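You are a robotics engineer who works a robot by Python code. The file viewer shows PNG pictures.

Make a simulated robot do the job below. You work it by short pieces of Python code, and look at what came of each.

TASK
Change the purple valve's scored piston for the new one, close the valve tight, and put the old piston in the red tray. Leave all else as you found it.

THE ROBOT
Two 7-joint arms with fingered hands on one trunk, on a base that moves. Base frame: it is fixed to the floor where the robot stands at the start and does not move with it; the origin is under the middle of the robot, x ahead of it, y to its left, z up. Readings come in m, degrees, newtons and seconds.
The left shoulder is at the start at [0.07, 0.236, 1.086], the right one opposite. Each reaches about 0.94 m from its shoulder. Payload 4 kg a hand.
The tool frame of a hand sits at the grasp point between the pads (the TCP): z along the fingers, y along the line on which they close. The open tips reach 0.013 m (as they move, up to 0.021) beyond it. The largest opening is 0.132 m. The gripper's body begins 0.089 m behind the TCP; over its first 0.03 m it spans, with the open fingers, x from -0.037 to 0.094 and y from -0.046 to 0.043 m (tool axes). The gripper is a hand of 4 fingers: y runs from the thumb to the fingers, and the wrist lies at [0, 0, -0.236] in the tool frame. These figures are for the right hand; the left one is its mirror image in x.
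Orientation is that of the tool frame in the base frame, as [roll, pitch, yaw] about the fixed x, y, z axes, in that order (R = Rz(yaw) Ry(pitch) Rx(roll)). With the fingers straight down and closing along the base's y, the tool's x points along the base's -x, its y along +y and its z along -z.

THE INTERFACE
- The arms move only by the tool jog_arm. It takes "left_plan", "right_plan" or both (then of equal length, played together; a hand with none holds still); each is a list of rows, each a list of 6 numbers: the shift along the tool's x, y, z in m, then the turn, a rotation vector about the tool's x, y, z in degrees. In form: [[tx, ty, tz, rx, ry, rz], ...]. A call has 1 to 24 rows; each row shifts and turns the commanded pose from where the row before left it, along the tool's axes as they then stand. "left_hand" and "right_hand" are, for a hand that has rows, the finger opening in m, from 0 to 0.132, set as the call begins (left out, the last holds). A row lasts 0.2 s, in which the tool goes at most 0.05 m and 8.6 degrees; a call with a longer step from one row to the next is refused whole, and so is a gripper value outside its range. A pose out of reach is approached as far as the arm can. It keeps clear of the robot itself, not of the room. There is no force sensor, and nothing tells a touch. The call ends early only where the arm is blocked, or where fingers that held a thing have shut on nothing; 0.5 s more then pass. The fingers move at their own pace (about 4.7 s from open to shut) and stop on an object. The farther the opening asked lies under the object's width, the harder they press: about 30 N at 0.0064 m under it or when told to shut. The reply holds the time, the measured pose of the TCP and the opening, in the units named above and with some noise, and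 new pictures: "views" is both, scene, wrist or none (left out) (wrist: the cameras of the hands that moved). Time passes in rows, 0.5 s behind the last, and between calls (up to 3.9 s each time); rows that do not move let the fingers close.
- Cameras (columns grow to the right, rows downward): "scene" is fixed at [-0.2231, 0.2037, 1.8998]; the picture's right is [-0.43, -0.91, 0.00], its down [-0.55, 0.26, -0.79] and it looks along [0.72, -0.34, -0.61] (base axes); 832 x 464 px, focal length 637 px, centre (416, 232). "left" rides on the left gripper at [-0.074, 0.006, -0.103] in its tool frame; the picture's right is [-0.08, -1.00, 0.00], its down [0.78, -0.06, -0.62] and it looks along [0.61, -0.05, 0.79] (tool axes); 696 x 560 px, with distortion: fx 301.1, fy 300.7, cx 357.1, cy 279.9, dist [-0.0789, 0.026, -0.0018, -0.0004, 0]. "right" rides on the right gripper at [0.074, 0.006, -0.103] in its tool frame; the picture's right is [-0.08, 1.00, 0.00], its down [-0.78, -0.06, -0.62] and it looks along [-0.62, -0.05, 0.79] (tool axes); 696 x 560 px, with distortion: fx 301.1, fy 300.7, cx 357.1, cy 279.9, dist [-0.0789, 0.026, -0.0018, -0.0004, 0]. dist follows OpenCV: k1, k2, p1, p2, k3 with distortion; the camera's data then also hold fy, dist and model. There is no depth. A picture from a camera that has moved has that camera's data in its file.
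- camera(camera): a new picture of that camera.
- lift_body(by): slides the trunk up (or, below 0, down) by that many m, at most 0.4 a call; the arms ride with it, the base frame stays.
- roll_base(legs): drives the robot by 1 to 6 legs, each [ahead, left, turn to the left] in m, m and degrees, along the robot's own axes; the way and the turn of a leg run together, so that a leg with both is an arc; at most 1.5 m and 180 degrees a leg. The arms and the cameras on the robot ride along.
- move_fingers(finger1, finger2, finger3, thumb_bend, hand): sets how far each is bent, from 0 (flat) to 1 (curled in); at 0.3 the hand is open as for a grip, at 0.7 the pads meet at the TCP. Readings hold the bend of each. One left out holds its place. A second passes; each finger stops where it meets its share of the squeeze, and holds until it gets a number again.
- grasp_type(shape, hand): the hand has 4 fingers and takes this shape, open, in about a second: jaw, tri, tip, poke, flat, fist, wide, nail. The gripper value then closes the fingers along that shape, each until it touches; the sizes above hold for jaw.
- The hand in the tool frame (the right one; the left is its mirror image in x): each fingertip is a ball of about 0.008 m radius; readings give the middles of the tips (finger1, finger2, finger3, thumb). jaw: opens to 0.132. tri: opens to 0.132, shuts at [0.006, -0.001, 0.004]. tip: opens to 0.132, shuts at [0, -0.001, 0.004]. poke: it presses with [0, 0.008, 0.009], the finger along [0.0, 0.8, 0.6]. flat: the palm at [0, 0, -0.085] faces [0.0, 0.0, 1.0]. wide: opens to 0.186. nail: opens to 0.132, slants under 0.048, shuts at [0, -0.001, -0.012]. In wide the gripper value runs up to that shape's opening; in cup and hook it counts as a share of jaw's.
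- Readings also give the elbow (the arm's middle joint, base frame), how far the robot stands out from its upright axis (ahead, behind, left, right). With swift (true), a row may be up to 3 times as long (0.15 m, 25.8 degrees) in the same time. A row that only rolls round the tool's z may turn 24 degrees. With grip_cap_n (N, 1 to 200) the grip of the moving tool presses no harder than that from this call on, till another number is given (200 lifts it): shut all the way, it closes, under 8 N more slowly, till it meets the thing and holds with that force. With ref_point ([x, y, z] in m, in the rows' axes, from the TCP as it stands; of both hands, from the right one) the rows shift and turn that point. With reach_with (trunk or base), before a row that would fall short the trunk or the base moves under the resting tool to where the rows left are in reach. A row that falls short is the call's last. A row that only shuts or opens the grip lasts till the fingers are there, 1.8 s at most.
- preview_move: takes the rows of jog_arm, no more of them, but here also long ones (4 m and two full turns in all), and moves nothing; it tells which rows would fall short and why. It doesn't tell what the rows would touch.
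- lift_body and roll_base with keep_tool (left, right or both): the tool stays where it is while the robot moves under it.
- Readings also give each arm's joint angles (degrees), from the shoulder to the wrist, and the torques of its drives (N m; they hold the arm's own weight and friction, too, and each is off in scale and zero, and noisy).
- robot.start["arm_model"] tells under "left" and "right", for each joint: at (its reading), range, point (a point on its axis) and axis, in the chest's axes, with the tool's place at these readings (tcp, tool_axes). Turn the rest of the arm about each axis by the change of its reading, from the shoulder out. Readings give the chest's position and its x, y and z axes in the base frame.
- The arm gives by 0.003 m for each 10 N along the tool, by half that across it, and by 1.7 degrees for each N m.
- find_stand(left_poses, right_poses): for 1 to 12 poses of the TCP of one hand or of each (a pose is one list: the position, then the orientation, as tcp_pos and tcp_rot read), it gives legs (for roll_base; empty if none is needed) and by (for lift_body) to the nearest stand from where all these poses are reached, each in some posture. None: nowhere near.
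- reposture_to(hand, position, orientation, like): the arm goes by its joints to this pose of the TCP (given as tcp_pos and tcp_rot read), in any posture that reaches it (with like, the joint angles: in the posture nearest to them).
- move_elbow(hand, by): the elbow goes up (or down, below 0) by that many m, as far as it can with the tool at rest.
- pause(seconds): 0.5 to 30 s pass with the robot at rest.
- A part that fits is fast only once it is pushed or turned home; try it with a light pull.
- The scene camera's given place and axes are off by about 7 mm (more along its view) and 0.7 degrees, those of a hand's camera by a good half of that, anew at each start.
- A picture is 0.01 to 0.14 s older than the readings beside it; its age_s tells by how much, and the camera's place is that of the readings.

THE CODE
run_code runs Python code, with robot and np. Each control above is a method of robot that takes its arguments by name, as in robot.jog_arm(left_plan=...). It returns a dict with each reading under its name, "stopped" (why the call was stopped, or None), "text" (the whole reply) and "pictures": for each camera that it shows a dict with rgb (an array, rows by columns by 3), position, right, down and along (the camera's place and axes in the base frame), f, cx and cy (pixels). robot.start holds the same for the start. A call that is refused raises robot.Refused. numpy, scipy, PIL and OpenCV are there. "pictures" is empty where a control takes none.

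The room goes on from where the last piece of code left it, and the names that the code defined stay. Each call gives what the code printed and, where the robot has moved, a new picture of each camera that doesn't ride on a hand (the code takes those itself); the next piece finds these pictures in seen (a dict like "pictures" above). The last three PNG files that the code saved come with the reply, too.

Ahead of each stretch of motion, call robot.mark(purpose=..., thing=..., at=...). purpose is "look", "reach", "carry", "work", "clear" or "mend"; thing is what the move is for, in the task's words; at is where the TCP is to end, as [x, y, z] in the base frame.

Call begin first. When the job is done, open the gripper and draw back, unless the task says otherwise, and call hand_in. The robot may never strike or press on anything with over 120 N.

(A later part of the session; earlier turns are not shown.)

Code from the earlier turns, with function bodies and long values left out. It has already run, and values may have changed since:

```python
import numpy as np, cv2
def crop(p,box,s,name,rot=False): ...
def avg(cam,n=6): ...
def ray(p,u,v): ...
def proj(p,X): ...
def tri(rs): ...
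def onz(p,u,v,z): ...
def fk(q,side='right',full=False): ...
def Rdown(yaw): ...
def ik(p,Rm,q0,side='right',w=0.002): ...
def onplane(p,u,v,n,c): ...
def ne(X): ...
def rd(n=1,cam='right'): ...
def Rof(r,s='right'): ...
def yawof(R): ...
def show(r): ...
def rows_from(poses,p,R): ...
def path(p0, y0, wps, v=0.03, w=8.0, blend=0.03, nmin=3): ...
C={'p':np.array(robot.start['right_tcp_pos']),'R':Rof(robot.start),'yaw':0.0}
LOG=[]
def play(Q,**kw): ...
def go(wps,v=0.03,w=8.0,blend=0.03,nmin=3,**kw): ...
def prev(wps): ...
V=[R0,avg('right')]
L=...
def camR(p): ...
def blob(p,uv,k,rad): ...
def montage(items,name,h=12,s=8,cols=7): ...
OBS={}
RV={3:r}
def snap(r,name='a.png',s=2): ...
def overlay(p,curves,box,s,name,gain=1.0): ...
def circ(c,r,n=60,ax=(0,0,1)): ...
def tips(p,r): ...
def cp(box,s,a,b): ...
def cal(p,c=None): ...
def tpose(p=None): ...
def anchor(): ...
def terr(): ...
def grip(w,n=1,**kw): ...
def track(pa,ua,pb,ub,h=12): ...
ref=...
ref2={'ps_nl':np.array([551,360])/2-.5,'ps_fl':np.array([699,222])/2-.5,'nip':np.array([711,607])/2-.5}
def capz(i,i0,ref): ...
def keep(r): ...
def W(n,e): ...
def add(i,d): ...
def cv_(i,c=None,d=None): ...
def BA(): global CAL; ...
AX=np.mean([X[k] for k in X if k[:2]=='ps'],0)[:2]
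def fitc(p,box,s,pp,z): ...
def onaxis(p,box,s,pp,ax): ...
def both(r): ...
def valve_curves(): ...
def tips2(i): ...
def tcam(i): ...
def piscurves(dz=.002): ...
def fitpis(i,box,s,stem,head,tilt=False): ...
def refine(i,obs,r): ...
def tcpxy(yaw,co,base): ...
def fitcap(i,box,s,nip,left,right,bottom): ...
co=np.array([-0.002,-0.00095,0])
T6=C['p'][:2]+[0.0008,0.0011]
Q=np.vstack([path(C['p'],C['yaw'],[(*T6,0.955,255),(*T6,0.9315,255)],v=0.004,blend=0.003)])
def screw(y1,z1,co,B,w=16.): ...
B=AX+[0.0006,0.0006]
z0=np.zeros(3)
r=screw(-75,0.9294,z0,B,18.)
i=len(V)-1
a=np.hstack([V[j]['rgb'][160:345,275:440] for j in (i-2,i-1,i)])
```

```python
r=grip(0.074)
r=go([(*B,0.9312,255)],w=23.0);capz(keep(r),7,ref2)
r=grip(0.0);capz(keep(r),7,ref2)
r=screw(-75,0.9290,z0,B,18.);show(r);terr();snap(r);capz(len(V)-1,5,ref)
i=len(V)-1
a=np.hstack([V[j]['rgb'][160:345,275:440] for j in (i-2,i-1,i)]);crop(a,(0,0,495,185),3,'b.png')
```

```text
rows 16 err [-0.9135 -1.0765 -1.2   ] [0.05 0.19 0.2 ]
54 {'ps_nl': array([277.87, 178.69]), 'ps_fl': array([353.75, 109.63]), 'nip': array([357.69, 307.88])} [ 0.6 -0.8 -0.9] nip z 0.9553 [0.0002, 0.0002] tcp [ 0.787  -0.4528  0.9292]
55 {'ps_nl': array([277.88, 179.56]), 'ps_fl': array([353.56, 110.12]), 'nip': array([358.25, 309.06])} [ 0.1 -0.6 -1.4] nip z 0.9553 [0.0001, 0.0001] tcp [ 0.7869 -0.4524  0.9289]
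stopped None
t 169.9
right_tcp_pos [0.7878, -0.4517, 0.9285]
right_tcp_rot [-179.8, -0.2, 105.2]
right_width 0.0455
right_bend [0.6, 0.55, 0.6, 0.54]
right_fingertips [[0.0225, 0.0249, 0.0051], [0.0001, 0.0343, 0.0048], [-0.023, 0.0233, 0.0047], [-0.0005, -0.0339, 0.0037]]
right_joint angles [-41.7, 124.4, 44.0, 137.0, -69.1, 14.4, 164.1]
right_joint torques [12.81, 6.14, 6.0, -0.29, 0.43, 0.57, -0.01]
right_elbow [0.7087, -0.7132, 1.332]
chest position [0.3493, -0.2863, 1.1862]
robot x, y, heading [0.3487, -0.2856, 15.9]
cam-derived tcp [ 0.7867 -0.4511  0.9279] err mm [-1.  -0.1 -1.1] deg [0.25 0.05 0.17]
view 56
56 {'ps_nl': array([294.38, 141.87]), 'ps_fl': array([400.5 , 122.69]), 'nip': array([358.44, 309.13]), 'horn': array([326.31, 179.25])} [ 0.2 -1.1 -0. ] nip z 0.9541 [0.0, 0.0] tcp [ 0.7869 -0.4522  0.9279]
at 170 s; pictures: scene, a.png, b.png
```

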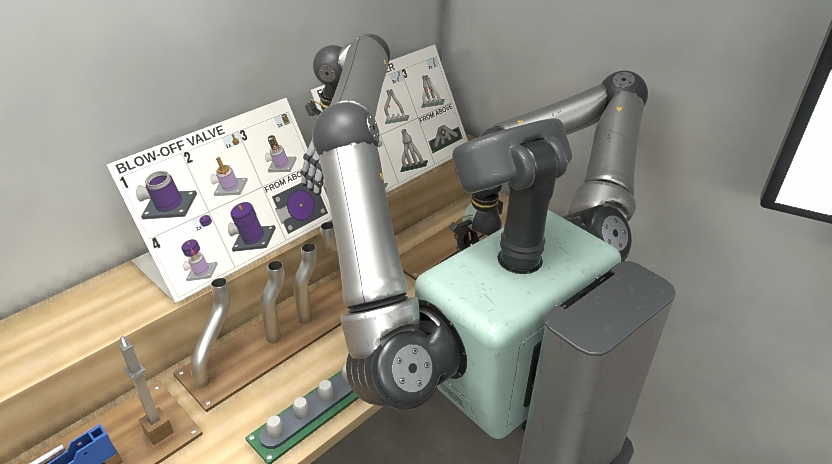

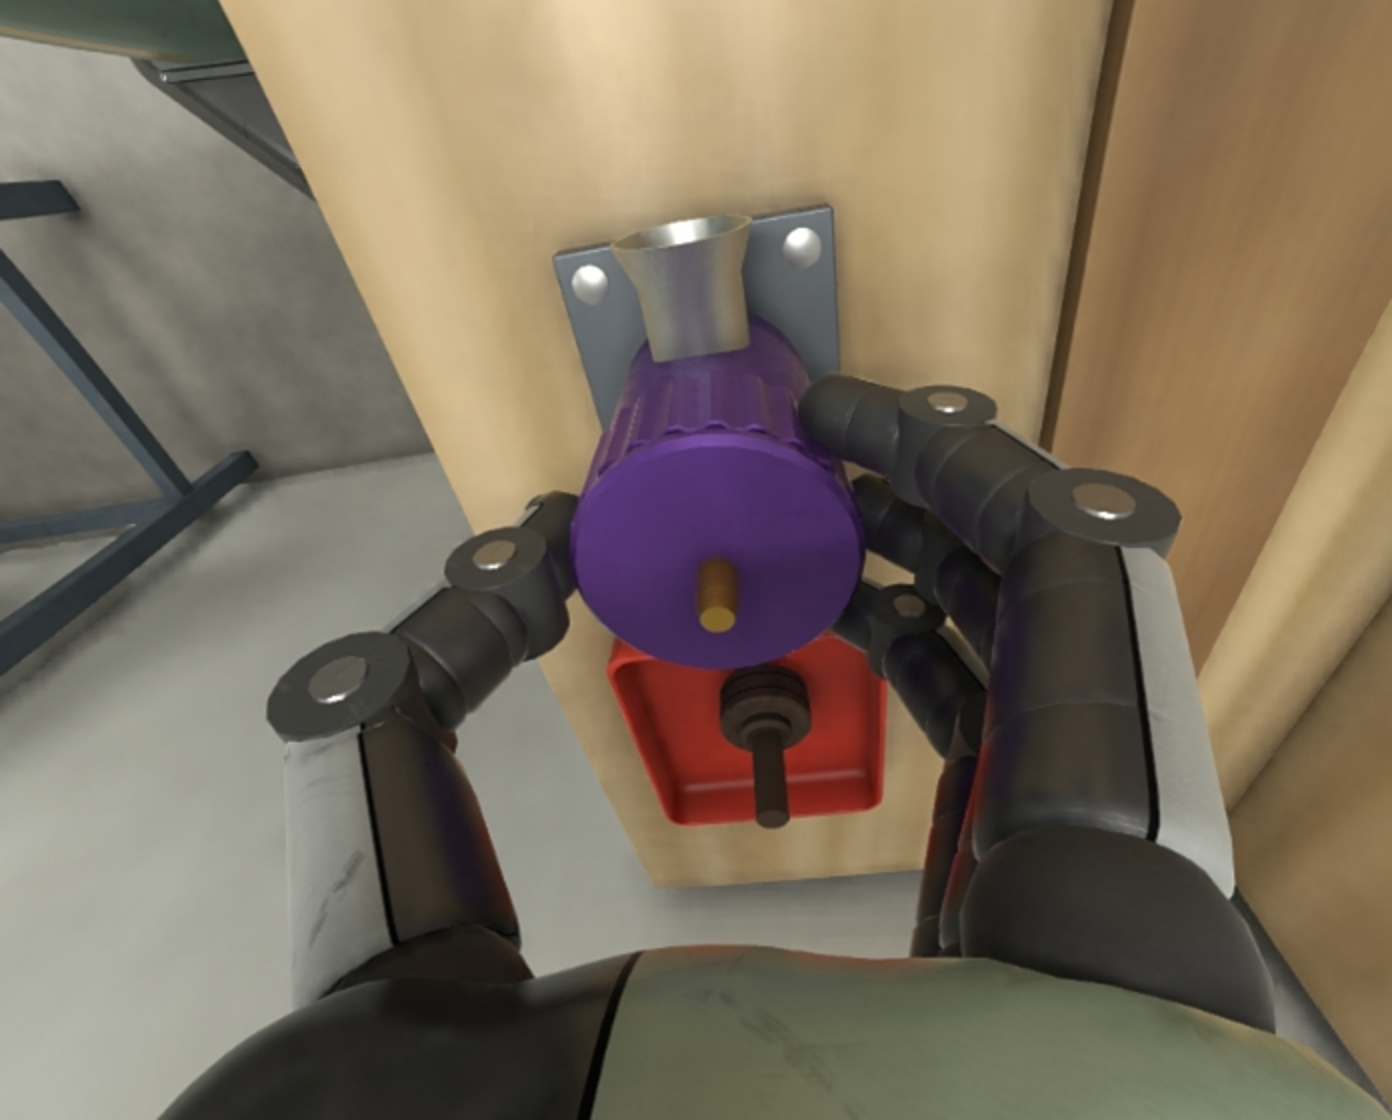

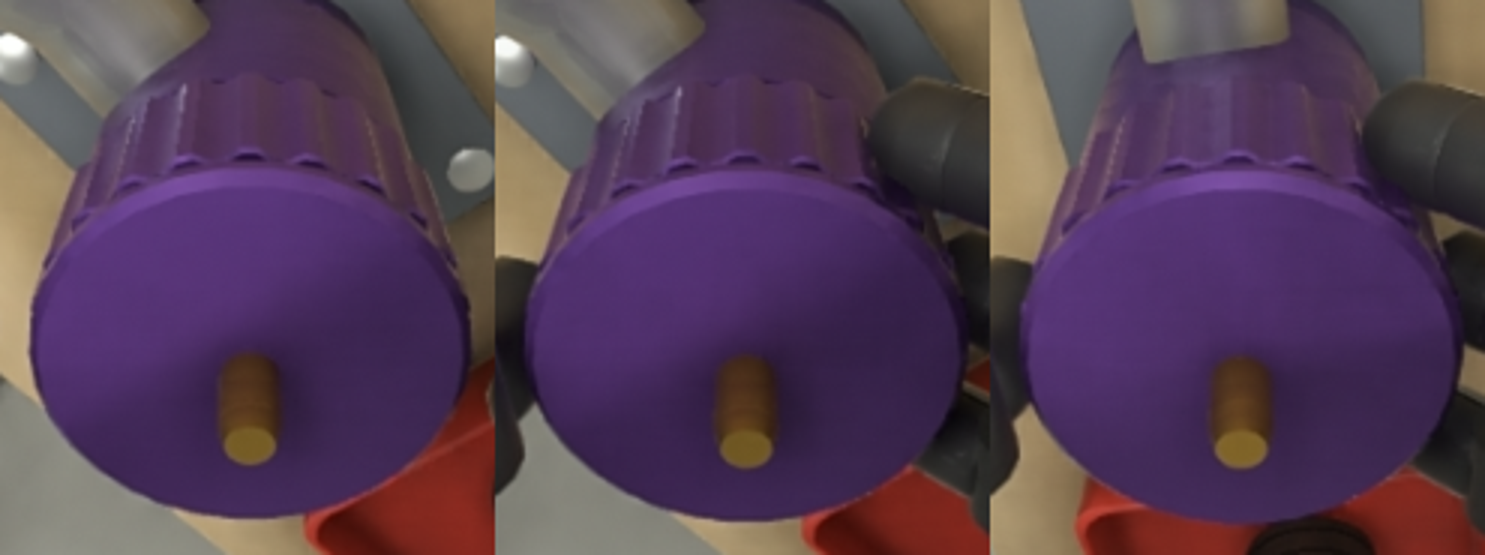

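```python
r=grip(0.074)
r=go([(*B,0.9305,120)],w=23.0)
r=grip(0.0);i0=keep(r);print(r['right_joint torques'],both(r))
robot.mark(purpose='work',thing="purple valve's cap (tighten)",at=[*AX,0.929])
def st(r):
    y=yawof(Rof(r));print('cmd',round(C['yaw'],1),'yaw',round(y,1),'t7',r['right_joint torques'][6],'w',r['right_width'],r['stopped'])
    return r['right_joint torques'][6]
ids=[i0]
r=screw(35,0.930,z0,B,14.);t7=st(r);ids.append(keep(r))
while t7<0.35 and C['yaw']>-60 and not r['stopped']:
    r=play(np.array([(*B,0.9298,C['yaw']-k*4) for k in (1,2,3)]));t7=st(r);ids.append(keep(r))
show(r);print(ids)
a=np.vstack([V[j]['rgb'][180:250,275:440] for j in ids[-6:]]);crop(a,(0,0,165,a.shape[0]),4,'b.png')
crop(V[-1],(0,0,696,560),2,'a.png')
```

```text
rows 11 err [ 0.5865 -1.8765 -0.2   ] [0.12 0.19 0.5 ]
[13.08, 7.47, 6.28, -1.77, -0.2, -0.02, -0.04] [ 0.7876 -0.4516  0.9301]
cmd 35.0 yaw 35.7 t7 0.29 w 0.0451 None
cmd 23.0 yaw 24.8 t7 0.97 w 0.0447 None
stopped None
t 179.1
right_tcp_pos [0.7878, -0.4521, 0.9301]
right_tcp_rot [179.3, 0.1, -155.2]
right_width 0.0447
right_bend [0.6, 0.54, 0.6, 0.54]
right_fingertips [[0.0231, 0.0242, 0.0052], [0.0001, 0.0344, 0.0046], [-0.0234, 0.0234, 0.0052], [-0.0001, -0.035, 0.0032]]
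right_joint angles [-40.0, 124.8, 42.0, 137.0, -67.7, 14.8, 64.3]
right_joint torques [12.84, 6.87, 5.5, -1.65, -0.62, 0.01, 0.97]
right_elbow [0.7014, -0.7148, 1.3364]
chest position [0.3492, -0.2862, 1.1862]
robot x, y, heading [0.3487, -0.2855, 15.9]
[57, 58, 59]
at 179 s; pictures: scene, b.png, a.png
```

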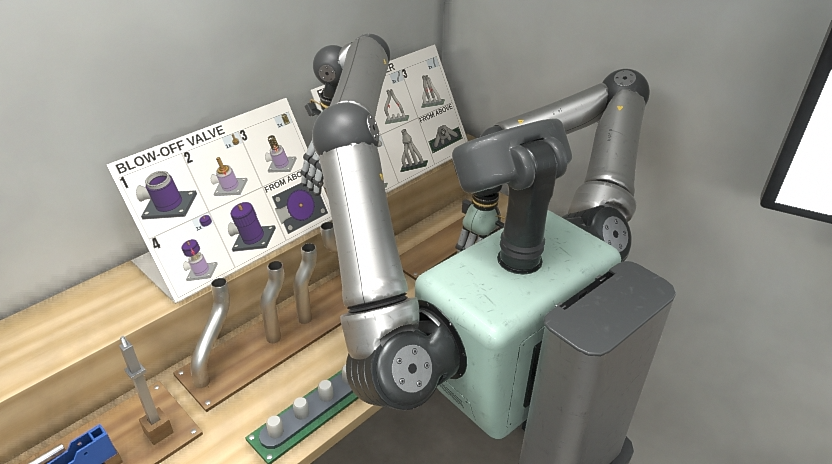

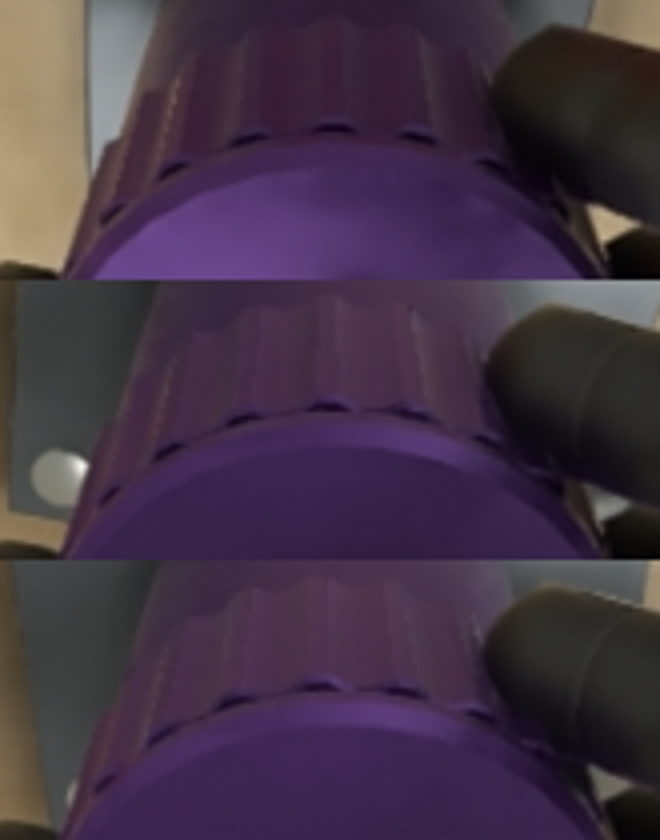

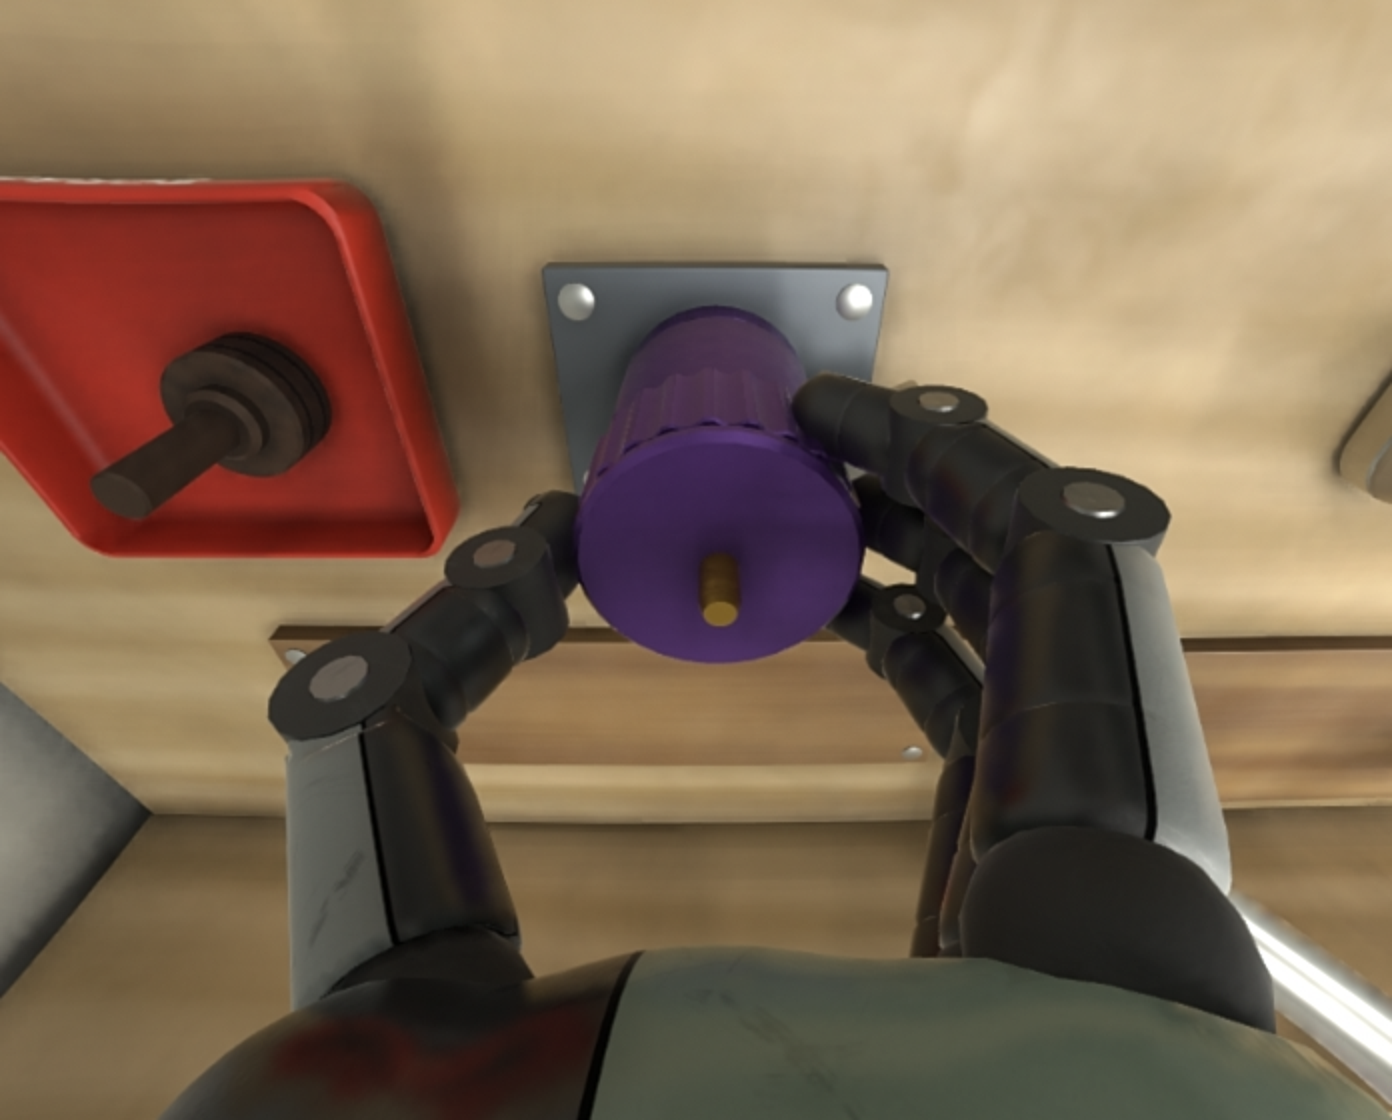

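```python
r=play(np.array([(*B,0.9298,C['yaw']-k*2.5) for k in (1,2,3)]));t7=st(r);ids.append(keep(r));show(r)
a=np.vstack([V[j]['rgb'][180:250,275:440] for j in ids[-4:]]);crop(a,(0,0,165,a.shape[0]),4,'b.png')
crop(V[-1],(0,0,696,560),2,'a.png')
```

```text
cmd 15.5 yaw 16.8 t7 0.63 w 0.0441 None
stopped None
t 180.0
right_tcp_pos [0.7852, -0.4533, 0.9294]
right_tcp_rot [179.5, -0.2, -163.2]
right_width 0.0441
right_bend [0.62, 0.54, 0.59, 0.55]
right_fingertips [[0.0227, 0.0203, 0.0061], [0.0001, 0.0344, 0.0046], [-0.0226, 0.0255, 0.005], [-0.0002, -0.0341, 0.0029]]
right_joint angles [-40.1, 125.0, 42.0, 137.1, -67.7, 15.0, 72.5]
right_joint torques [13.89, 6.47, 6.14, -3.55, -0.09, -1.02, 0.63]
right_elbow [0.7047, -0.7129, 1.3381]
chest position [0.3487, -0.2868, 1.1866]
robot x, y, heading [0.3486, -0.2856, 15.9]
at 180 s; pictures: scene, b.png, a.png
```

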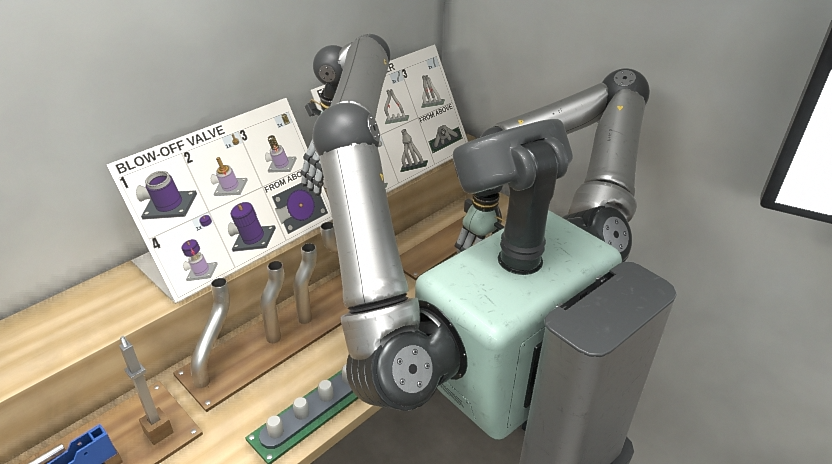

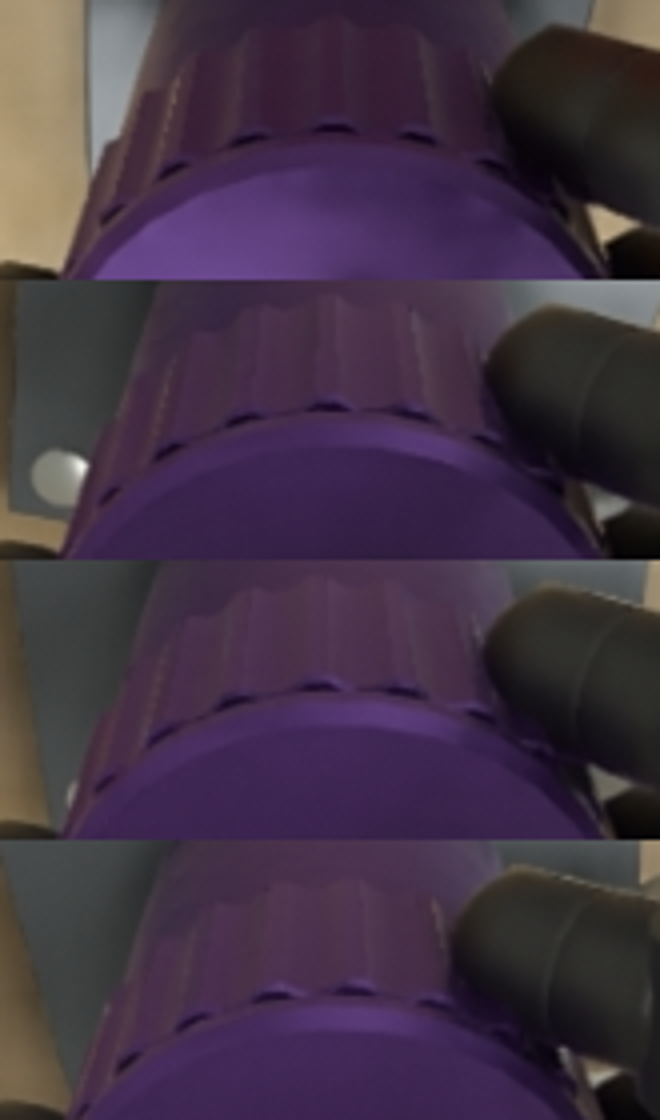

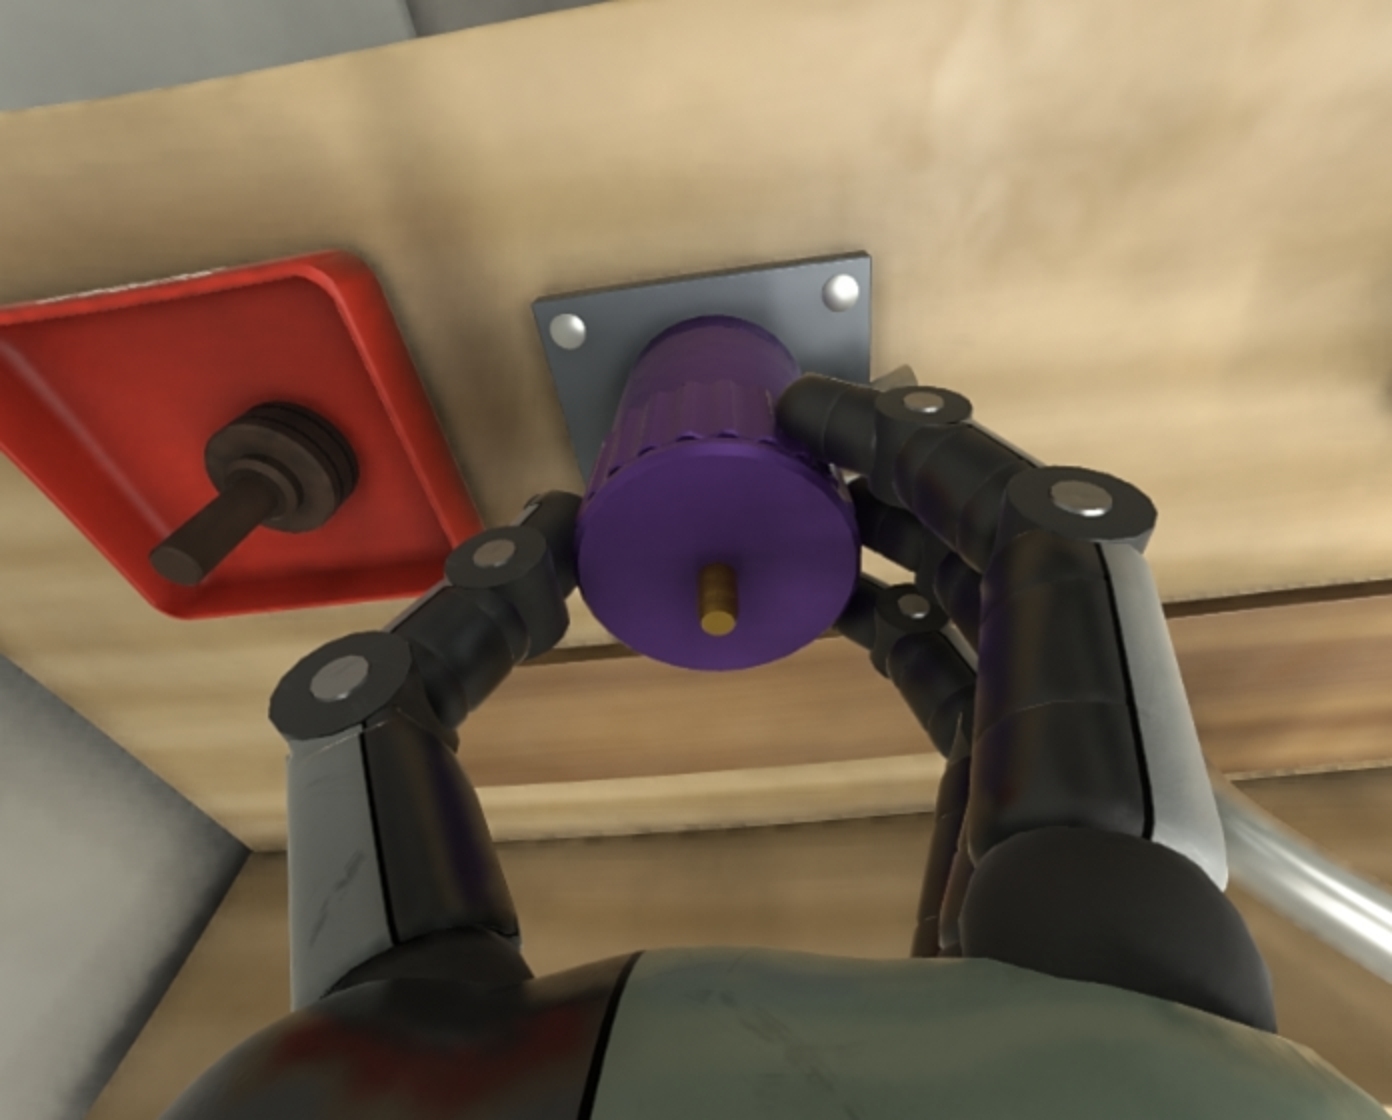

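```python
robot.mark(purpose='clear',thing="purple valve's cap",at=[0.781,-0.505,1.06])
r=grip(0.076);i1=keep(r)
r=go([(*B,1.0,15.6),(0.7815,-0.5042,1.061,15.7)],v=0.022,blend=0.03,right_hand=0.132);show(r);snap(r)
i=len(V)-1
a=np.hstack([V[j]['rgb'][105:245,345:485] for j in (3,i)]);crop(a,(0,0,280,140),6,'b.png')
for j in (3,i):
    u={k:track(V[3],OBS[3,k],V[j],OBS[3,k],h=8) for k in ('ps_nr','ps_nl','ps_fr','nip_top')}
    refine(j,{k:v for k,v in u.items() if k!='nip_top'},RV[j])
    print(j,tri([ray(cv_(j),*u['nip_top']),(np.r_[AX,0],np.array([0,0,1.]))]))
L.append(avg('left'));crop(np.hstack([L[0]['rgb'][:330],L[-1]['rgb'][:330]]),(0,0,1392,330),1,'c.png')
print([x['stopped'] for x in LOG if x['stopped']])
```

```text
rows 9 err [ 0.5 -0.9 -1.6] [ 0.32 -0.02  0.  ]
stopped None
t 184.0
right_tcp_pos [0.782, -0.5051, 1.0594]
right_tcp_rot [179.7, 0.1, -164.3]
right_width 0.1321
right_bend [0.3, 0.3, 0.3, 0.29]
right_fingertips [[0.0235, 0.0742, 0.0056], [-0.0005, 0.0742, 0.0043], [-0.0225, 0.0737, 0.0046], [0.0002, -0.0756, 0.0034]]
right_joint angles [-3.4, 129.0, 23.5, 134.7, -70.2, 38.5, 61.4]
right_joint torques [8.72, 10.24, 5.67, -3.6, 0.03, 0.18, 0.01]
right_elbow [0.5901, -0.7312, 1.4124]
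chest position [0.3489, -0.2871, 1.1853]
robot x, y, heading [0.3487, -0.2855, 15.9]
view 62
3 (array([ 0.7872, -0.4517,  0.9538]), [0.0001, 0.0001])
62 (array([ 0.7872, -0.4517,  0.9534]), [0.0001, 0.0001])
[]
at 184 s; pictures: scene, a.png, b.png, c.png
```

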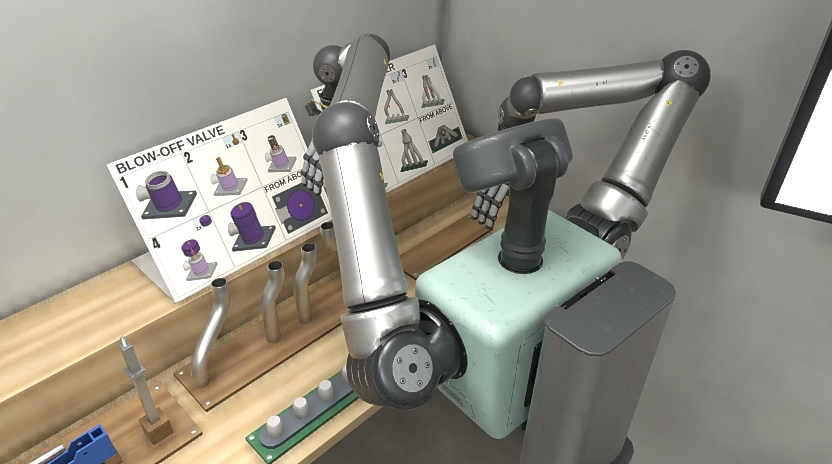

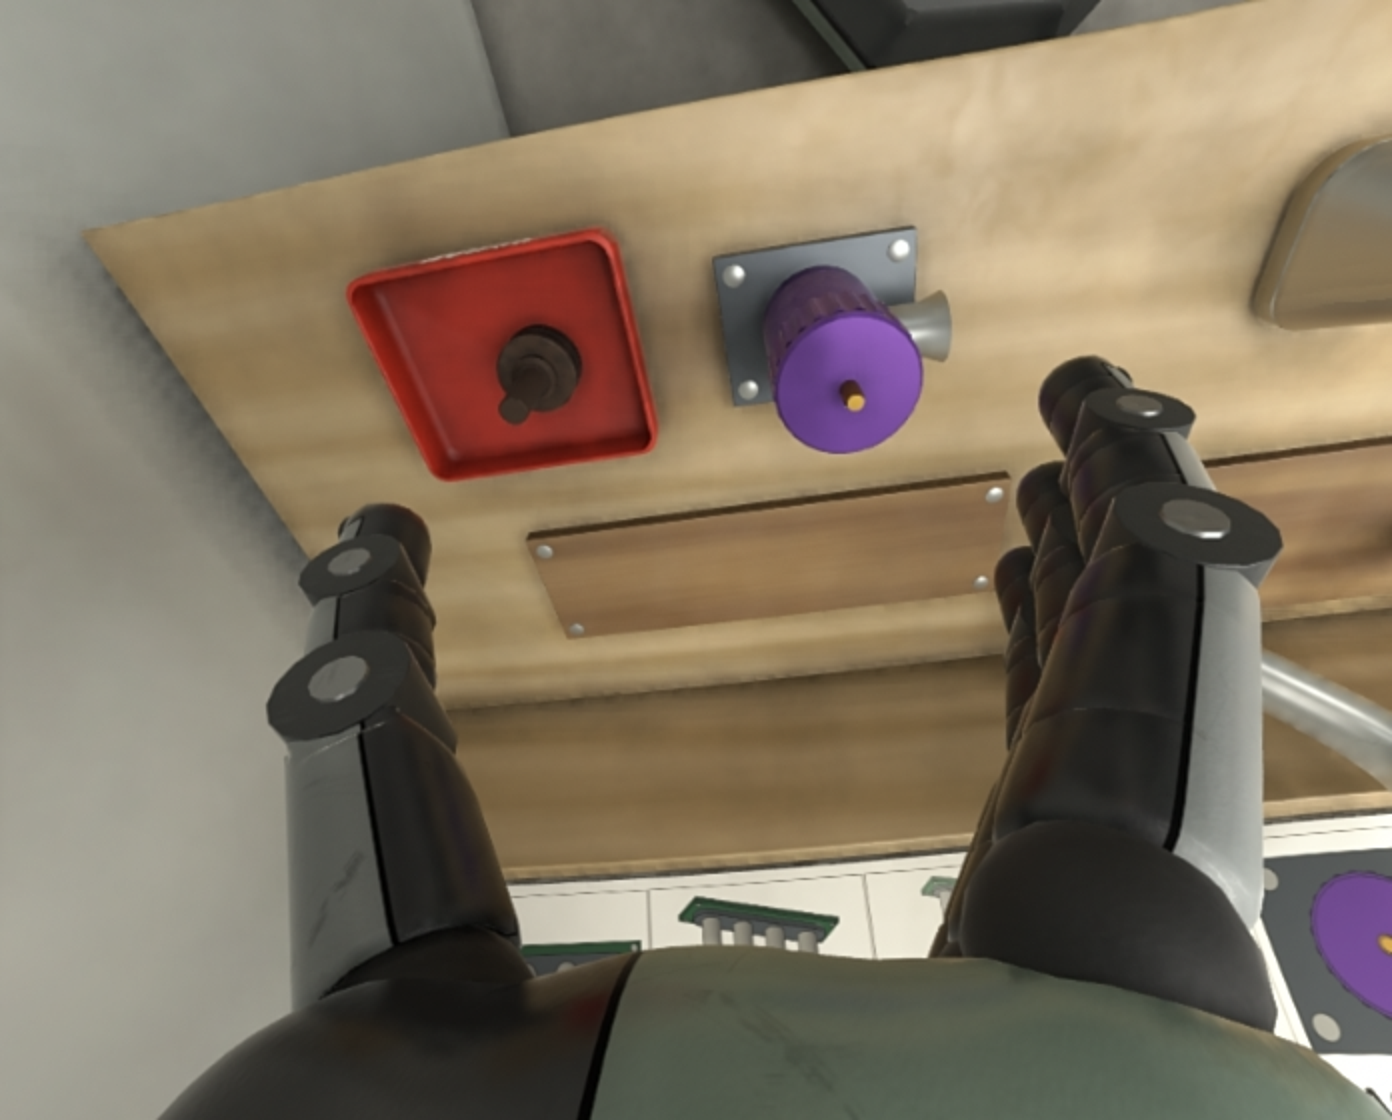

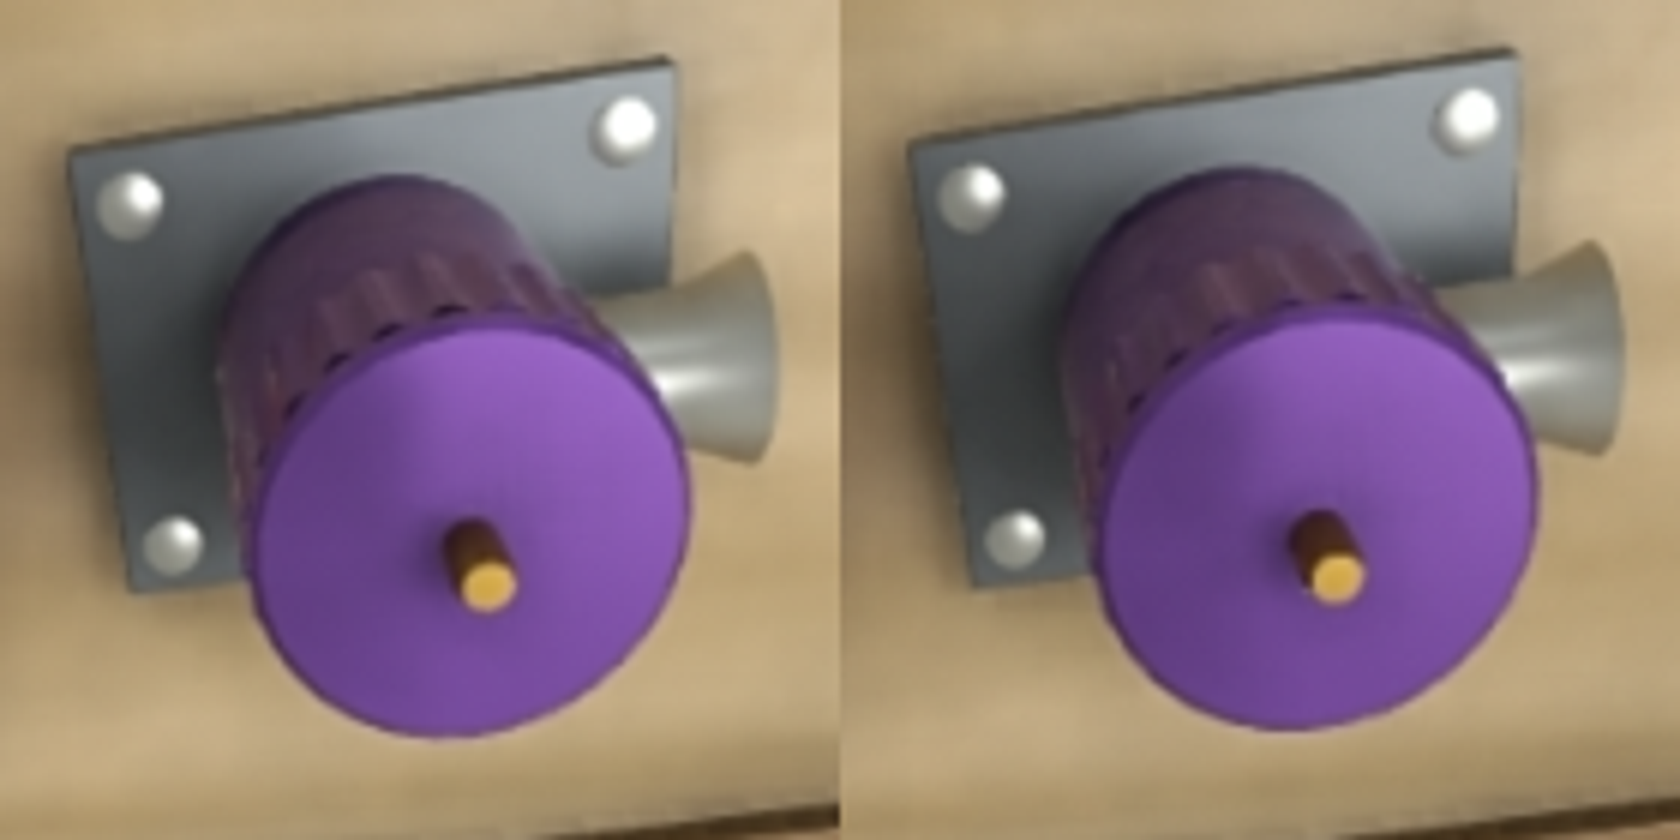

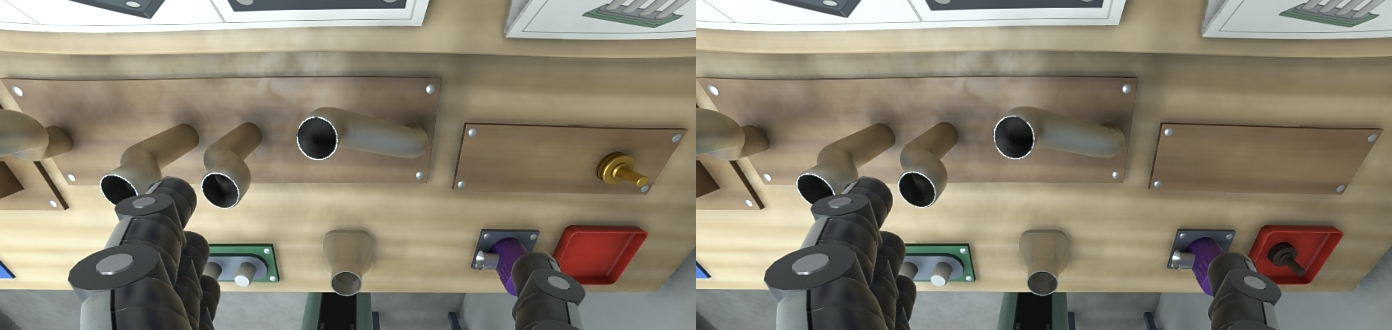

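Request:
hand_in()

```text
Handed in.
```

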